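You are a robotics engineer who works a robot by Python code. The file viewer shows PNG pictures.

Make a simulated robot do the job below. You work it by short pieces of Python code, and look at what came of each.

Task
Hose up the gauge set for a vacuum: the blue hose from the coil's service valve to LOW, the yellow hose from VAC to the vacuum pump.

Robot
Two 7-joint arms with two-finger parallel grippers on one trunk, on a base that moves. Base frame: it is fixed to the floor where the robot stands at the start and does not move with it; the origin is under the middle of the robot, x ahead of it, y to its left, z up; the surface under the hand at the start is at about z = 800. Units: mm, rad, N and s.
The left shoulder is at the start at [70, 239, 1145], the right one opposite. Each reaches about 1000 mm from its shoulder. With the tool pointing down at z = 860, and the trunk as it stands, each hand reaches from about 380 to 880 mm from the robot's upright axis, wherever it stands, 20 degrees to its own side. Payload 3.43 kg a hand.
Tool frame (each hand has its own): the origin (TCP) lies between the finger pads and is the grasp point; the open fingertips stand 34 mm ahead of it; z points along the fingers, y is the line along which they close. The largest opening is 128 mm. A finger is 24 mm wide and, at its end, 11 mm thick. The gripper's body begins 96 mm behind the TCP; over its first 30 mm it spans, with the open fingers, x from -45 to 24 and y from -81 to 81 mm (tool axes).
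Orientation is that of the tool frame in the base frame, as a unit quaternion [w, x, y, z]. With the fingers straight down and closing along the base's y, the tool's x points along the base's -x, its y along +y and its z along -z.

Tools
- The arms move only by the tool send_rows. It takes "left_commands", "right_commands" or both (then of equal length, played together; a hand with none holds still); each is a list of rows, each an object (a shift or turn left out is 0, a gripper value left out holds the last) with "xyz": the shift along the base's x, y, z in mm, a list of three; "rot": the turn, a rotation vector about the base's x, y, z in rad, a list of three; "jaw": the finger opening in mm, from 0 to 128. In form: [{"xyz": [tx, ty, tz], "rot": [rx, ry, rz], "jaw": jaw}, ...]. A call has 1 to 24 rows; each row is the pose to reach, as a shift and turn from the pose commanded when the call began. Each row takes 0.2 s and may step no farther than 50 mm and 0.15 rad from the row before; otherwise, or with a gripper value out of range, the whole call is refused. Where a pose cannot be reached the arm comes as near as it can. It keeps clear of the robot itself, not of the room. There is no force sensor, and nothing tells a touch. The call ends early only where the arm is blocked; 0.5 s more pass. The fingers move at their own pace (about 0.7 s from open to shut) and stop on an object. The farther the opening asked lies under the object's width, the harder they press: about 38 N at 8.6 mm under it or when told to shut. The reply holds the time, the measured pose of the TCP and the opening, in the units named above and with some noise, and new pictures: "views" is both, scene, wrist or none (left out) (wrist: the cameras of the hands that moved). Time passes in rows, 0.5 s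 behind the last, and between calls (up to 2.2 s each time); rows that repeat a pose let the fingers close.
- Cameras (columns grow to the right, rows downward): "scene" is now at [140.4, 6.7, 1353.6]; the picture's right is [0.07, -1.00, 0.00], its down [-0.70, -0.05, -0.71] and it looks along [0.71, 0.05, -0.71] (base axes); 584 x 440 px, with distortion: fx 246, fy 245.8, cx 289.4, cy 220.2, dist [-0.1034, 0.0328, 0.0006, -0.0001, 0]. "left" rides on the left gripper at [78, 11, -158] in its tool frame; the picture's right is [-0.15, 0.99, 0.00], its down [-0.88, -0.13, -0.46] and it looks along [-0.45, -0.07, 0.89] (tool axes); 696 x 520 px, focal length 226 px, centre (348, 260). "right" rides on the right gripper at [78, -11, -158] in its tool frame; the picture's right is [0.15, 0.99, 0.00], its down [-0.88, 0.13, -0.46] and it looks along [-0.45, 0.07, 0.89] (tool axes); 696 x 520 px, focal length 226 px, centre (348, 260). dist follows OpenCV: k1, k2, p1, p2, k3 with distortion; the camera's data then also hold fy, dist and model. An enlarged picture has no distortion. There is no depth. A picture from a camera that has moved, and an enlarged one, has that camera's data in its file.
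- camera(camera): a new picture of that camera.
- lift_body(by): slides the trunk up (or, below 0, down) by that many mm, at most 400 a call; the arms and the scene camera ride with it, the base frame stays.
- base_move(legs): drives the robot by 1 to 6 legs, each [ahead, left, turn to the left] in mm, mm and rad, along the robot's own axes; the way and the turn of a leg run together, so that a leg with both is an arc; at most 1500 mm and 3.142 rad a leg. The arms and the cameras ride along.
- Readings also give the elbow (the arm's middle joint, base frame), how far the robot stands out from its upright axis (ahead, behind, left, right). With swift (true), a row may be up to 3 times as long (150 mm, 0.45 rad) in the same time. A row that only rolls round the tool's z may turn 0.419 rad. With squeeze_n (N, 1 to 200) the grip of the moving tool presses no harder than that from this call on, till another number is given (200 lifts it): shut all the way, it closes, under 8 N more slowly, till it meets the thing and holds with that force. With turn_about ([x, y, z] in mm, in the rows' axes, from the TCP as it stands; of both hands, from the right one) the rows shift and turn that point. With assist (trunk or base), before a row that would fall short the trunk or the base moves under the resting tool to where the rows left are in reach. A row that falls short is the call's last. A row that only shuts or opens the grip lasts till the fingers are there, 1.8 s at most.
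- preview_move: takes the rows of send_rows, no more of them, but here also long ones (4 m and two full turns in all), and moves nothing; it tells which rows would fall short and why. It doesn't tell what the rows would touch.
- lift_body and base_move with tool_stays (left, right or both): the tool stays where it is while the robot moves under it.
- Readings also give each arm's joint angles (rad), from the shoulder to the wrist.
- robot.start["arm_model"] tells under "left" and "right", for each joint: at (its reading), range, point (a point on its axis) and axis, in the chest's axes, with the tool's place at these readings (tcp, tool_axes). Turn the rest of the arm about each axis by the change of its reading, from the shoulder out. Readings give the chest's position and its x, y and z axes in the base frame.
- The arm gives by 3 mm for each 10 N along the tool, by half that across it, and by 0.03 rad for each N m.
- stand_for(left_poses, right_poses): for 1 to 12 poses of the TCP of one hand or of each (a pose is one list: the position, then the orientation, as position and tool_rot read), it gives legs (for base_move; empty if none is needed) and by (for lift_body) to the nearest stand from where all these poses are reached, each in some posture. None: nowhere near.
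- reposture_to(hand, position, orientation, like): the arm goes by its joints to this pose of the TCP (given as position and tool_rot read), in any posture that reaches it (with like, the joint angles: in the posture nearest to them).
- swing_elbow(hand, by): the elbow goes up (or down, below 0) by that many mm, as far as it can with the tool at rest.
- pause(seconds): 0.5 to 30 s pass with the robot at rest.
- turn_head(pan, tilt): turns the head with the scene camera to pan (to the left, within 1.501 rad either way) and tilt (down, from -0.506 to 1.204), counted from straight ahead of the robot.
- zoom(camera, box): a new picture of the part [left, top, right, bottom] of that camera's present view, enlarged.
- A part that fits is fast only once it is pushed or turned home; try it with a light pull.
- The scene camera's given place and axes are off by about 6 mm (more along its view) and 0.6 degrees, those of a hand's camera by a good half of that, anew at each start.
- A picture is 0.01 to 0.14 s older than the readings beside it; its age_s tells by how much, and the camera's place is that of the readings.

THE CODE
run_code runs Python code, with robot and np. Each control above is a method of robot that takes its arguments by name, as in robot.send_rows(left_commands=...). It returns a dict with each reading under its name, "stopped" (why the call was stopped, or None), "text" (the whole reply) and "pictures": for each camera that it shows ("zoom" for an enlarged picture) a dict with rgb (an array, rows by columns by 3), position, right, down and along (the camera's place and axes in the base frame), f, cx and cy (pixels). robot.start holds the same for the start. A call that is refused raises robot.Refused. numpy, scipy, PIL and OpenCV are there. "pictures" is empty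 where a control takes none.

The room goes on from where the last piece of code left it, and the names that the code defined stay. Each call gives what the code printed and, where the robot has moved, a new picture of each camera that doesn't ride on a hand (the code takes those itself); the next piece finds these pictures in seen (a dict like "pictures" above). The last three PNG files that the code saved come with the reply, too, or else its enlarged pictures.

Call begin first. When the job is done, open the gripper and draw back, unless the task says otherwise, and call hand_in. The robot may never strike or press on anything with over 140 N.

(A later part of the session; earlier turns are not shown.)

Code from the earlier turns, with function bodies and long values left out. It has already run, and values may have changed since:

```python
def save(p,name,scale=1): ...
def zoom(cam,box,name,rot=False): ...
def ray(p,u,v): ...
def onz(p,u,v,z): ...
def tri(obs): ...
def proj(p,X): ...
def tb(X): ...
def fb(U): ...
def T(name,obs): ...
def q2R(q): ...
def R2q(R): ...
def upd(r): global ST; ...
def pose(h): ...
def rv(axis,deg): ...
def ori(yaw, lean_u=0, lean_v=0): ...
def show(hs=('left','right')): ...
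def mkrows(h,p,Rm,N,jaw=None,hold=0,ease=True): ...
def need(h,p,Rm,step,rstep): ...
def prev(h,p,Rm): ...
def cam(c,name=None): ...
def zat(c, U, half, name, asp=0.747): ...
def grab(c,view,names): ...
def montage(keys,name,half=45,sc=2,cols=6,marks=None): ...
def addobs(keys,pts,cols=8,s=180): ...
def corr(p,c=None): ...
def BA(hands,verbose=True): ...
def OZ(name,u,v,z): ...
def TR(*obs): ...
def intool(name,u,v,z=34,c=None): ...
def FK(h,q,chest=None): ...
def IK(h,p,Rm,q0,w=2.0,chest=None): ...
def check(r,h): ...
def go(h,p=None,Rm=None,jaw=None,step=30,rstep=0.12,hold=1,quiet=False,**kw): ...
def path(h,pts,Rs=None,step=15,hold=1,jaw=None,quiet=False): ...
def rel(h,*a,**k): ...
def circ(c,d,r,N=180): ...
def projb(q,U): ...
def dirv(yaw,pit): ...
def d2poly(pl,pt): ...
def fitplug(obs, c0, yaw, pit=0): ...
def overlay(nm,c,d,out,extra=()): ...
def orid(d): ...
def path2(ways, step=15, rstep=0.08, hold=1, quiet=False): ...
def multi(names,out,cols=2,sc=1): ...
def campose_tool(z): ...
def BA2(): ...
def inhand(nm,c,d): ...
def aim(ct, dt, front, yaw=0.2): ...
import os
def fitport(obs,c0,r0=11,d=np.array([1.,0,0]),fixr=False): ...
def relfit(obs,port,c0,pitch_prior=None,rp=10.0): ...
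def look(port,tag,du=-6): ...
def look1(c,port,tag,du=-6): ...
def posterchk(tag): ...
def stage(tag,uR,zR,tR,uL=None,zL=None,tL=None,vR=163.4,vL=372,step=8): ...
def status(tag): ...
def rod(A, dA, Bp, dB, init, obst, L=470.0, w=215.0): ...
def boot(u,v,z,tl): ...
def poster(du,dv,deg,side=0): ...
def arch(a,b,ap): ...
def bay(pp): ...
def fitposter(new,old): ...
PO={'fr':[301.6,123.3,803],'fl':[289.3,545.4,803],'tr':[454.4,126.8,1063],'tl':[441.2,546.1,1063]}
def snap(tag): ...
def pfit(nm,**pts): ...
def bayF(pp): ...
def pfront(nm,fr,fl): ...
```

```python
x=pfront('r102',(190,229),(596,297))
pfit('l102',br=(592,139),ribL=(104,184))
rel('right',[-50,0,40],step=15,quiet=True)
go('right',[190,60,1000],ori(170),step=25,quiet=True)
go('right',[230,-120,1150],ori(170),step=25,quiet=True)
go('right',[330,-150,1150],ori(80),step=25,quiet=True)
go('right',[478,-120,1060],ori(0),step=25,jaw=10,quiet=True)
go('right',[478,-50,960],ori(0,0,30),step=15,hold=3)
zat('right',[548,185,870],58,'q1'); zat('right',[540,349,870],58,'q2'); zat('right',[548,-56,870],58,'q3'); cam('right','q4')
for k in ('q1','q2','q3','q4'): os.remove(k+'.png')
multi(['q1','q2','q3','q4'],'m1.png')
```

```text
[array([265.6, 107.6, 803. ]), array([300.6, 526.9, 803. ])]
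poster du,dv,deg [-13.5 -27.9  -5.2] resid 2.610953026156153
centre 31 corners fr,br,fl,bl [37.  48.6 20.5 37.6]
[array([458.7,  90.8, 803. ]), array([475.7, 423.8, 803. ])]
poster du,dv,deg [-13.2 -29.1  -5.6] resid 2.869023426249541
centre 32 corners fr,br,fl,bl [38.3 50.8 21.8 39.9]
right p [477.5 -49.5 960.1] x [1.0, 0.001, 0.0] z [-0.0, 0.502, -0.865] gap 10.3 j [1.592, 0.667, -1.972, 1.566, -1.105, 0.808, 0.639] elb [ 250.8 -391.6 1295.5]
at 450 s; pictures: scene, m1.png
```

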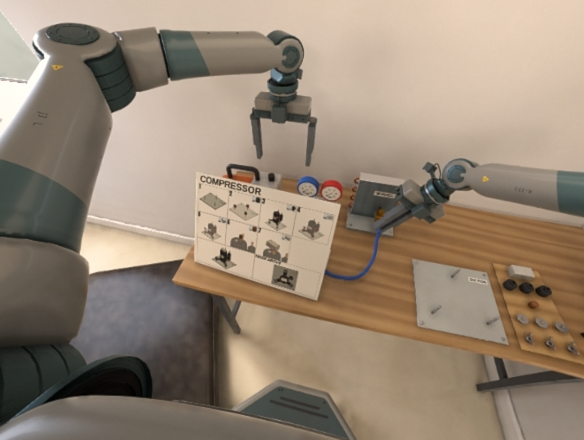

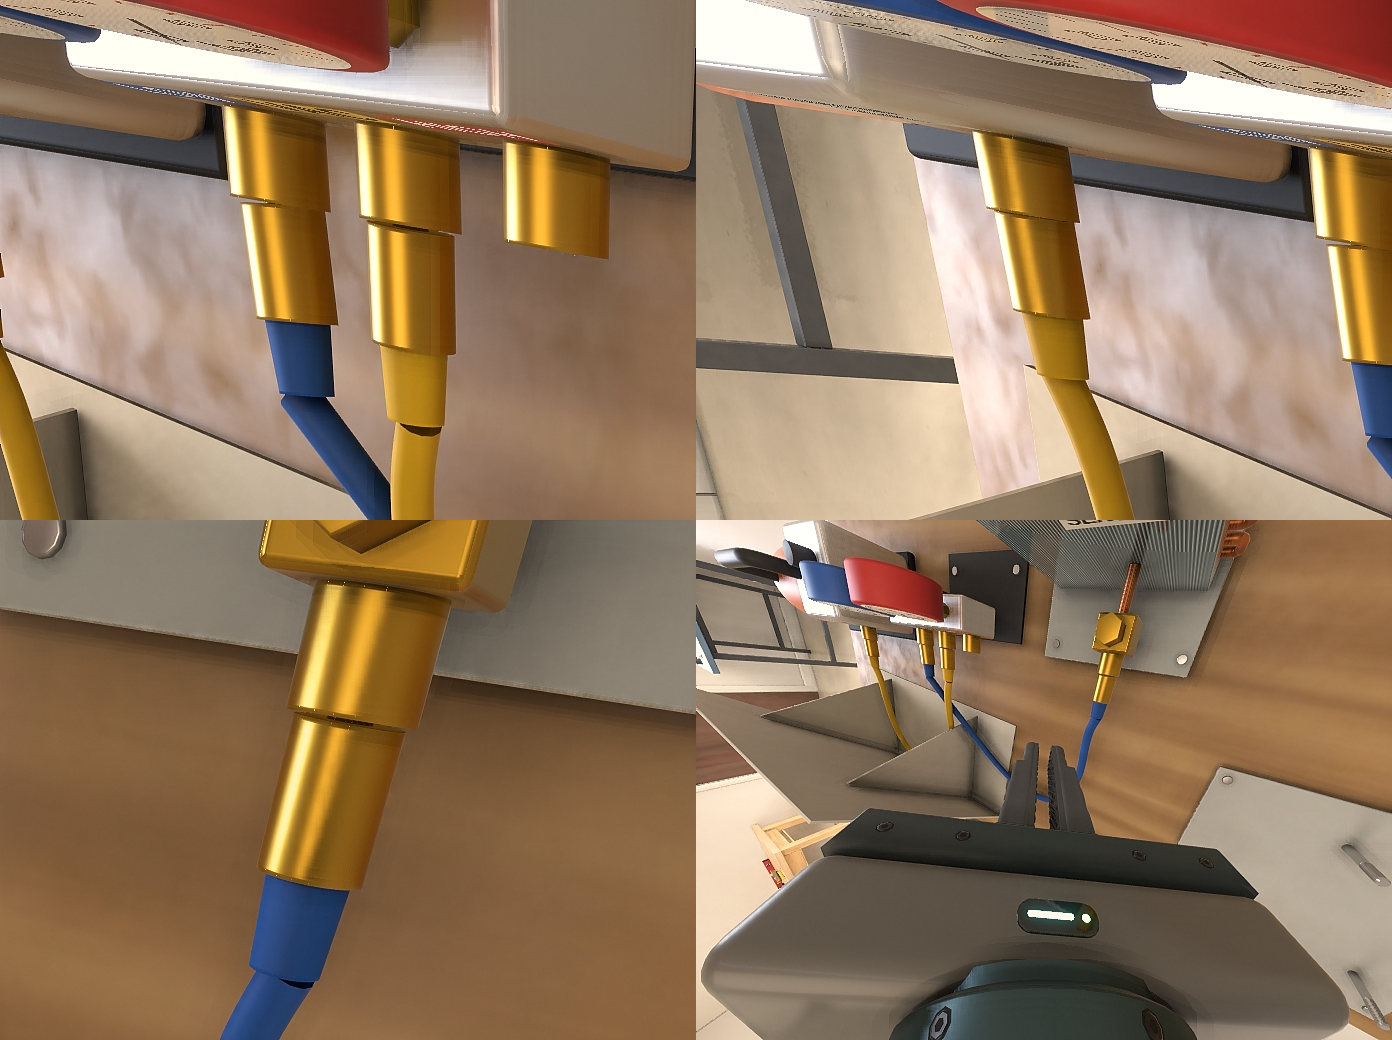

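```python
go('right',[470,-120,1080],ori(0),step=25,quiet=True)
go('right',[400,-200,1200],ori(0),step=25,jaw=128,quiet=True)
upd(robot.pause(seconds=30))
zat('left',[420,260,860],110,'l103'); zat('left',[540,185,870],58,'lp103'); zat('left',[535,349,870],58,'lq103'); zat('right',[540,-56,870],58,'rv103')
for k in ('l103','lp103','lq103','rv103'): os.remove(k+'.png')
multi(['l103','lp103','lq103','rv103'],'m1.png')
go('left',[500,290,1260],ori(0),step=25,jaw=128,quiet=True)
go('left',[380,420,1280],ori(0),step=25,quiet=True)
r=upd(robot.turn_head(pan=-0.05,tilt=0.8)); show()
z=robot.zoom(camera='scene',box=[60,110,584,400])['pictures']['zoom']; save(z,'z.png',2)
```

```text
left p [ 379.4  416.9 1279.6] x [1.0, 0.006, -0.002] z [-0.002, 0.0, -1.0] gap 127.9 j [2.121, 0.922, -1.747, 1.792, 1.953, -1.756, -2.255] elb [ 144.1  648.8 1442.6]
right p [ 399.3 -199.4 1200.1] x [1.0, -0.002, -0.0] z [-0.0, -0.002, -1.0] gap 127.8 j [2.25, 0.794, -2.166, 1.852, -1.15, 1.386, 0.878] elb [ 156.5 -434.5 1487.3]
at 489 s; pictures: scene, m1.png, z.png
```

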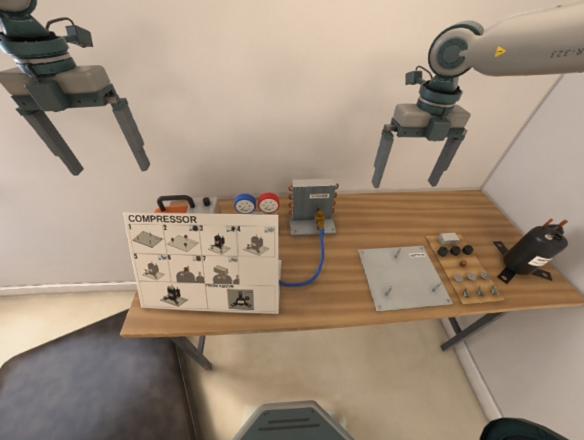

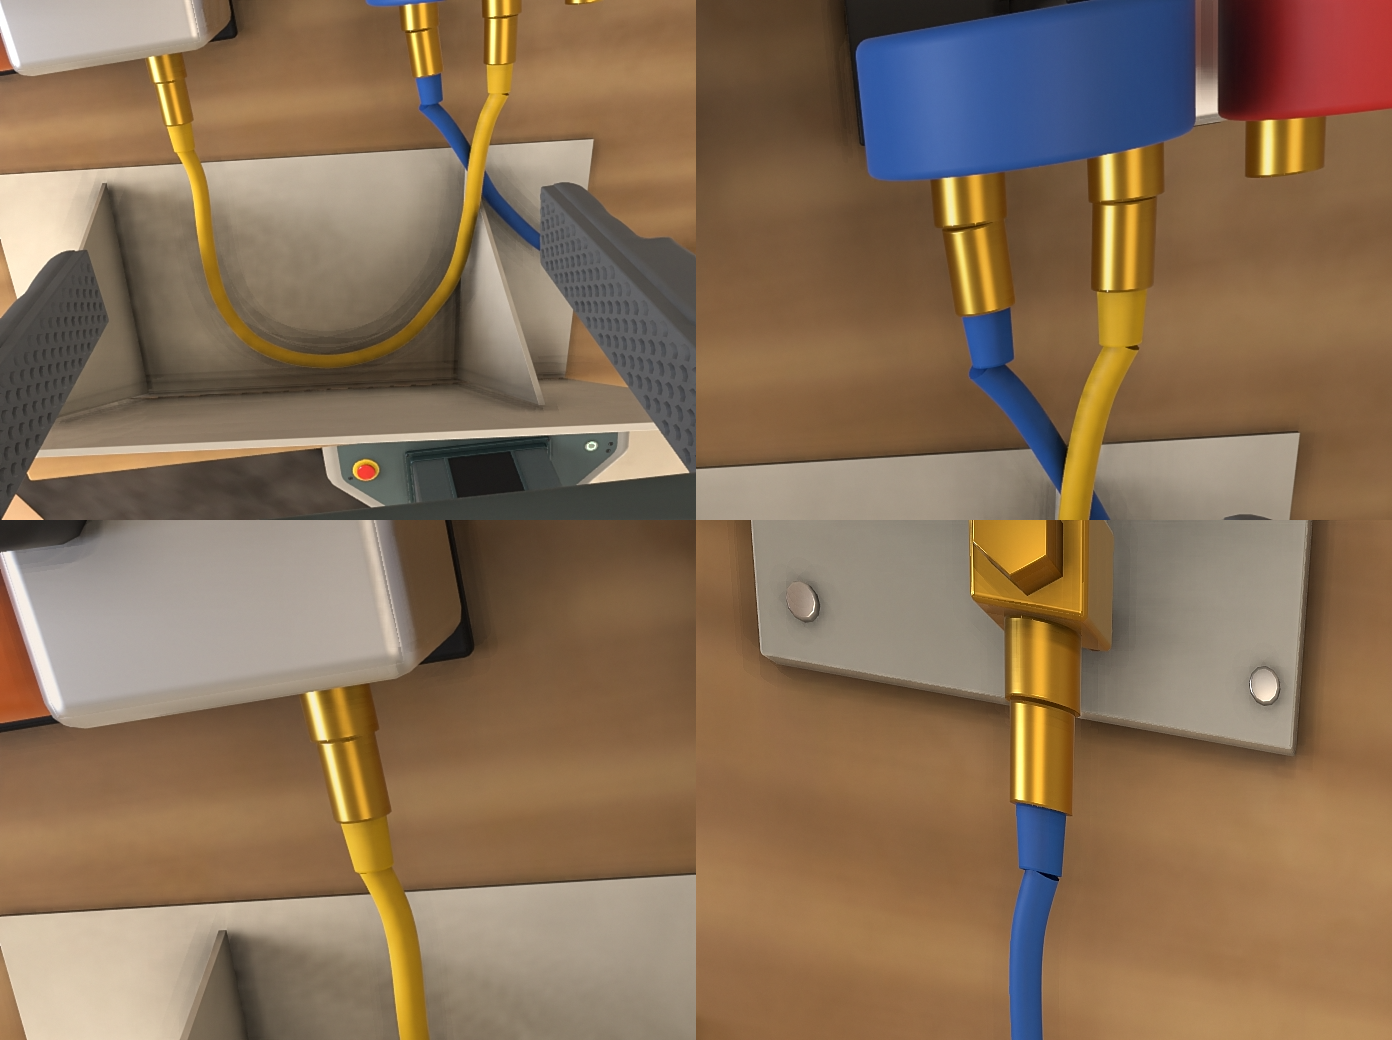

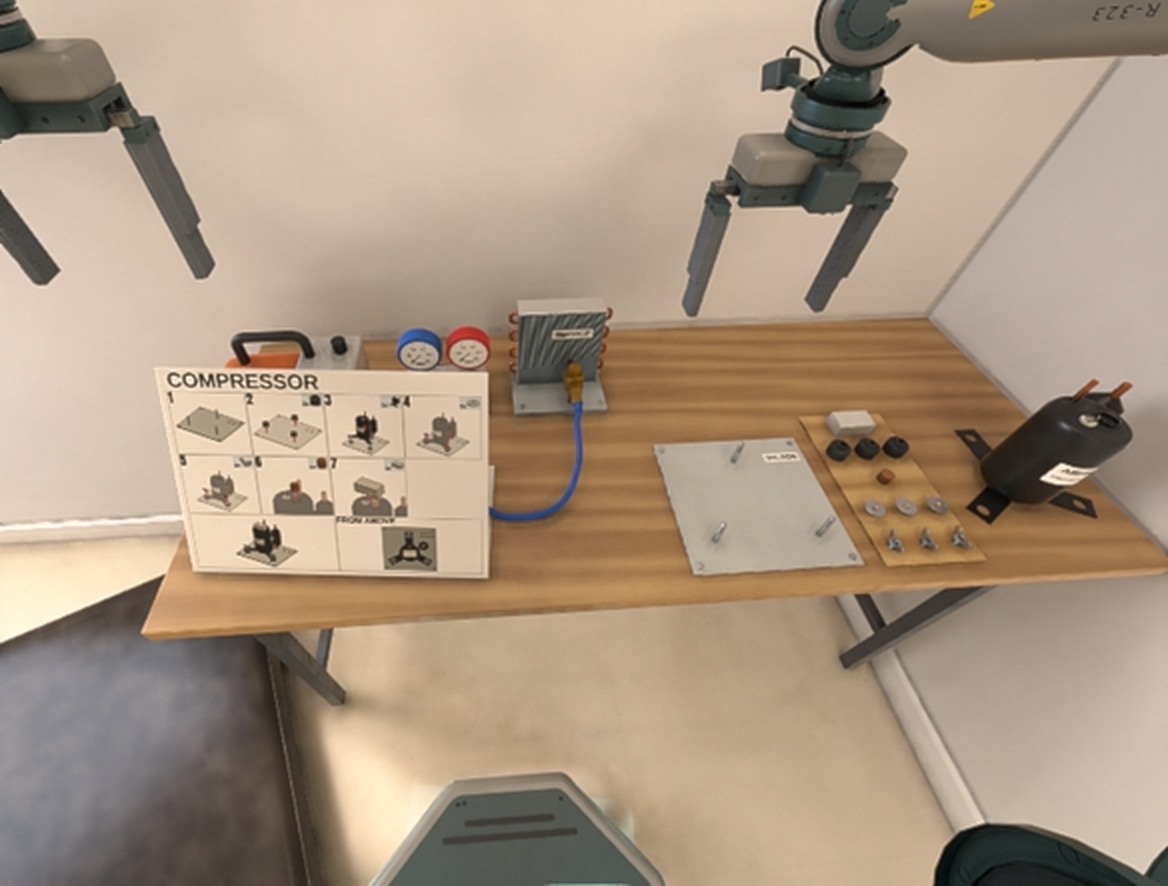

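Request:
hand_in()

```text
Handed in.
```

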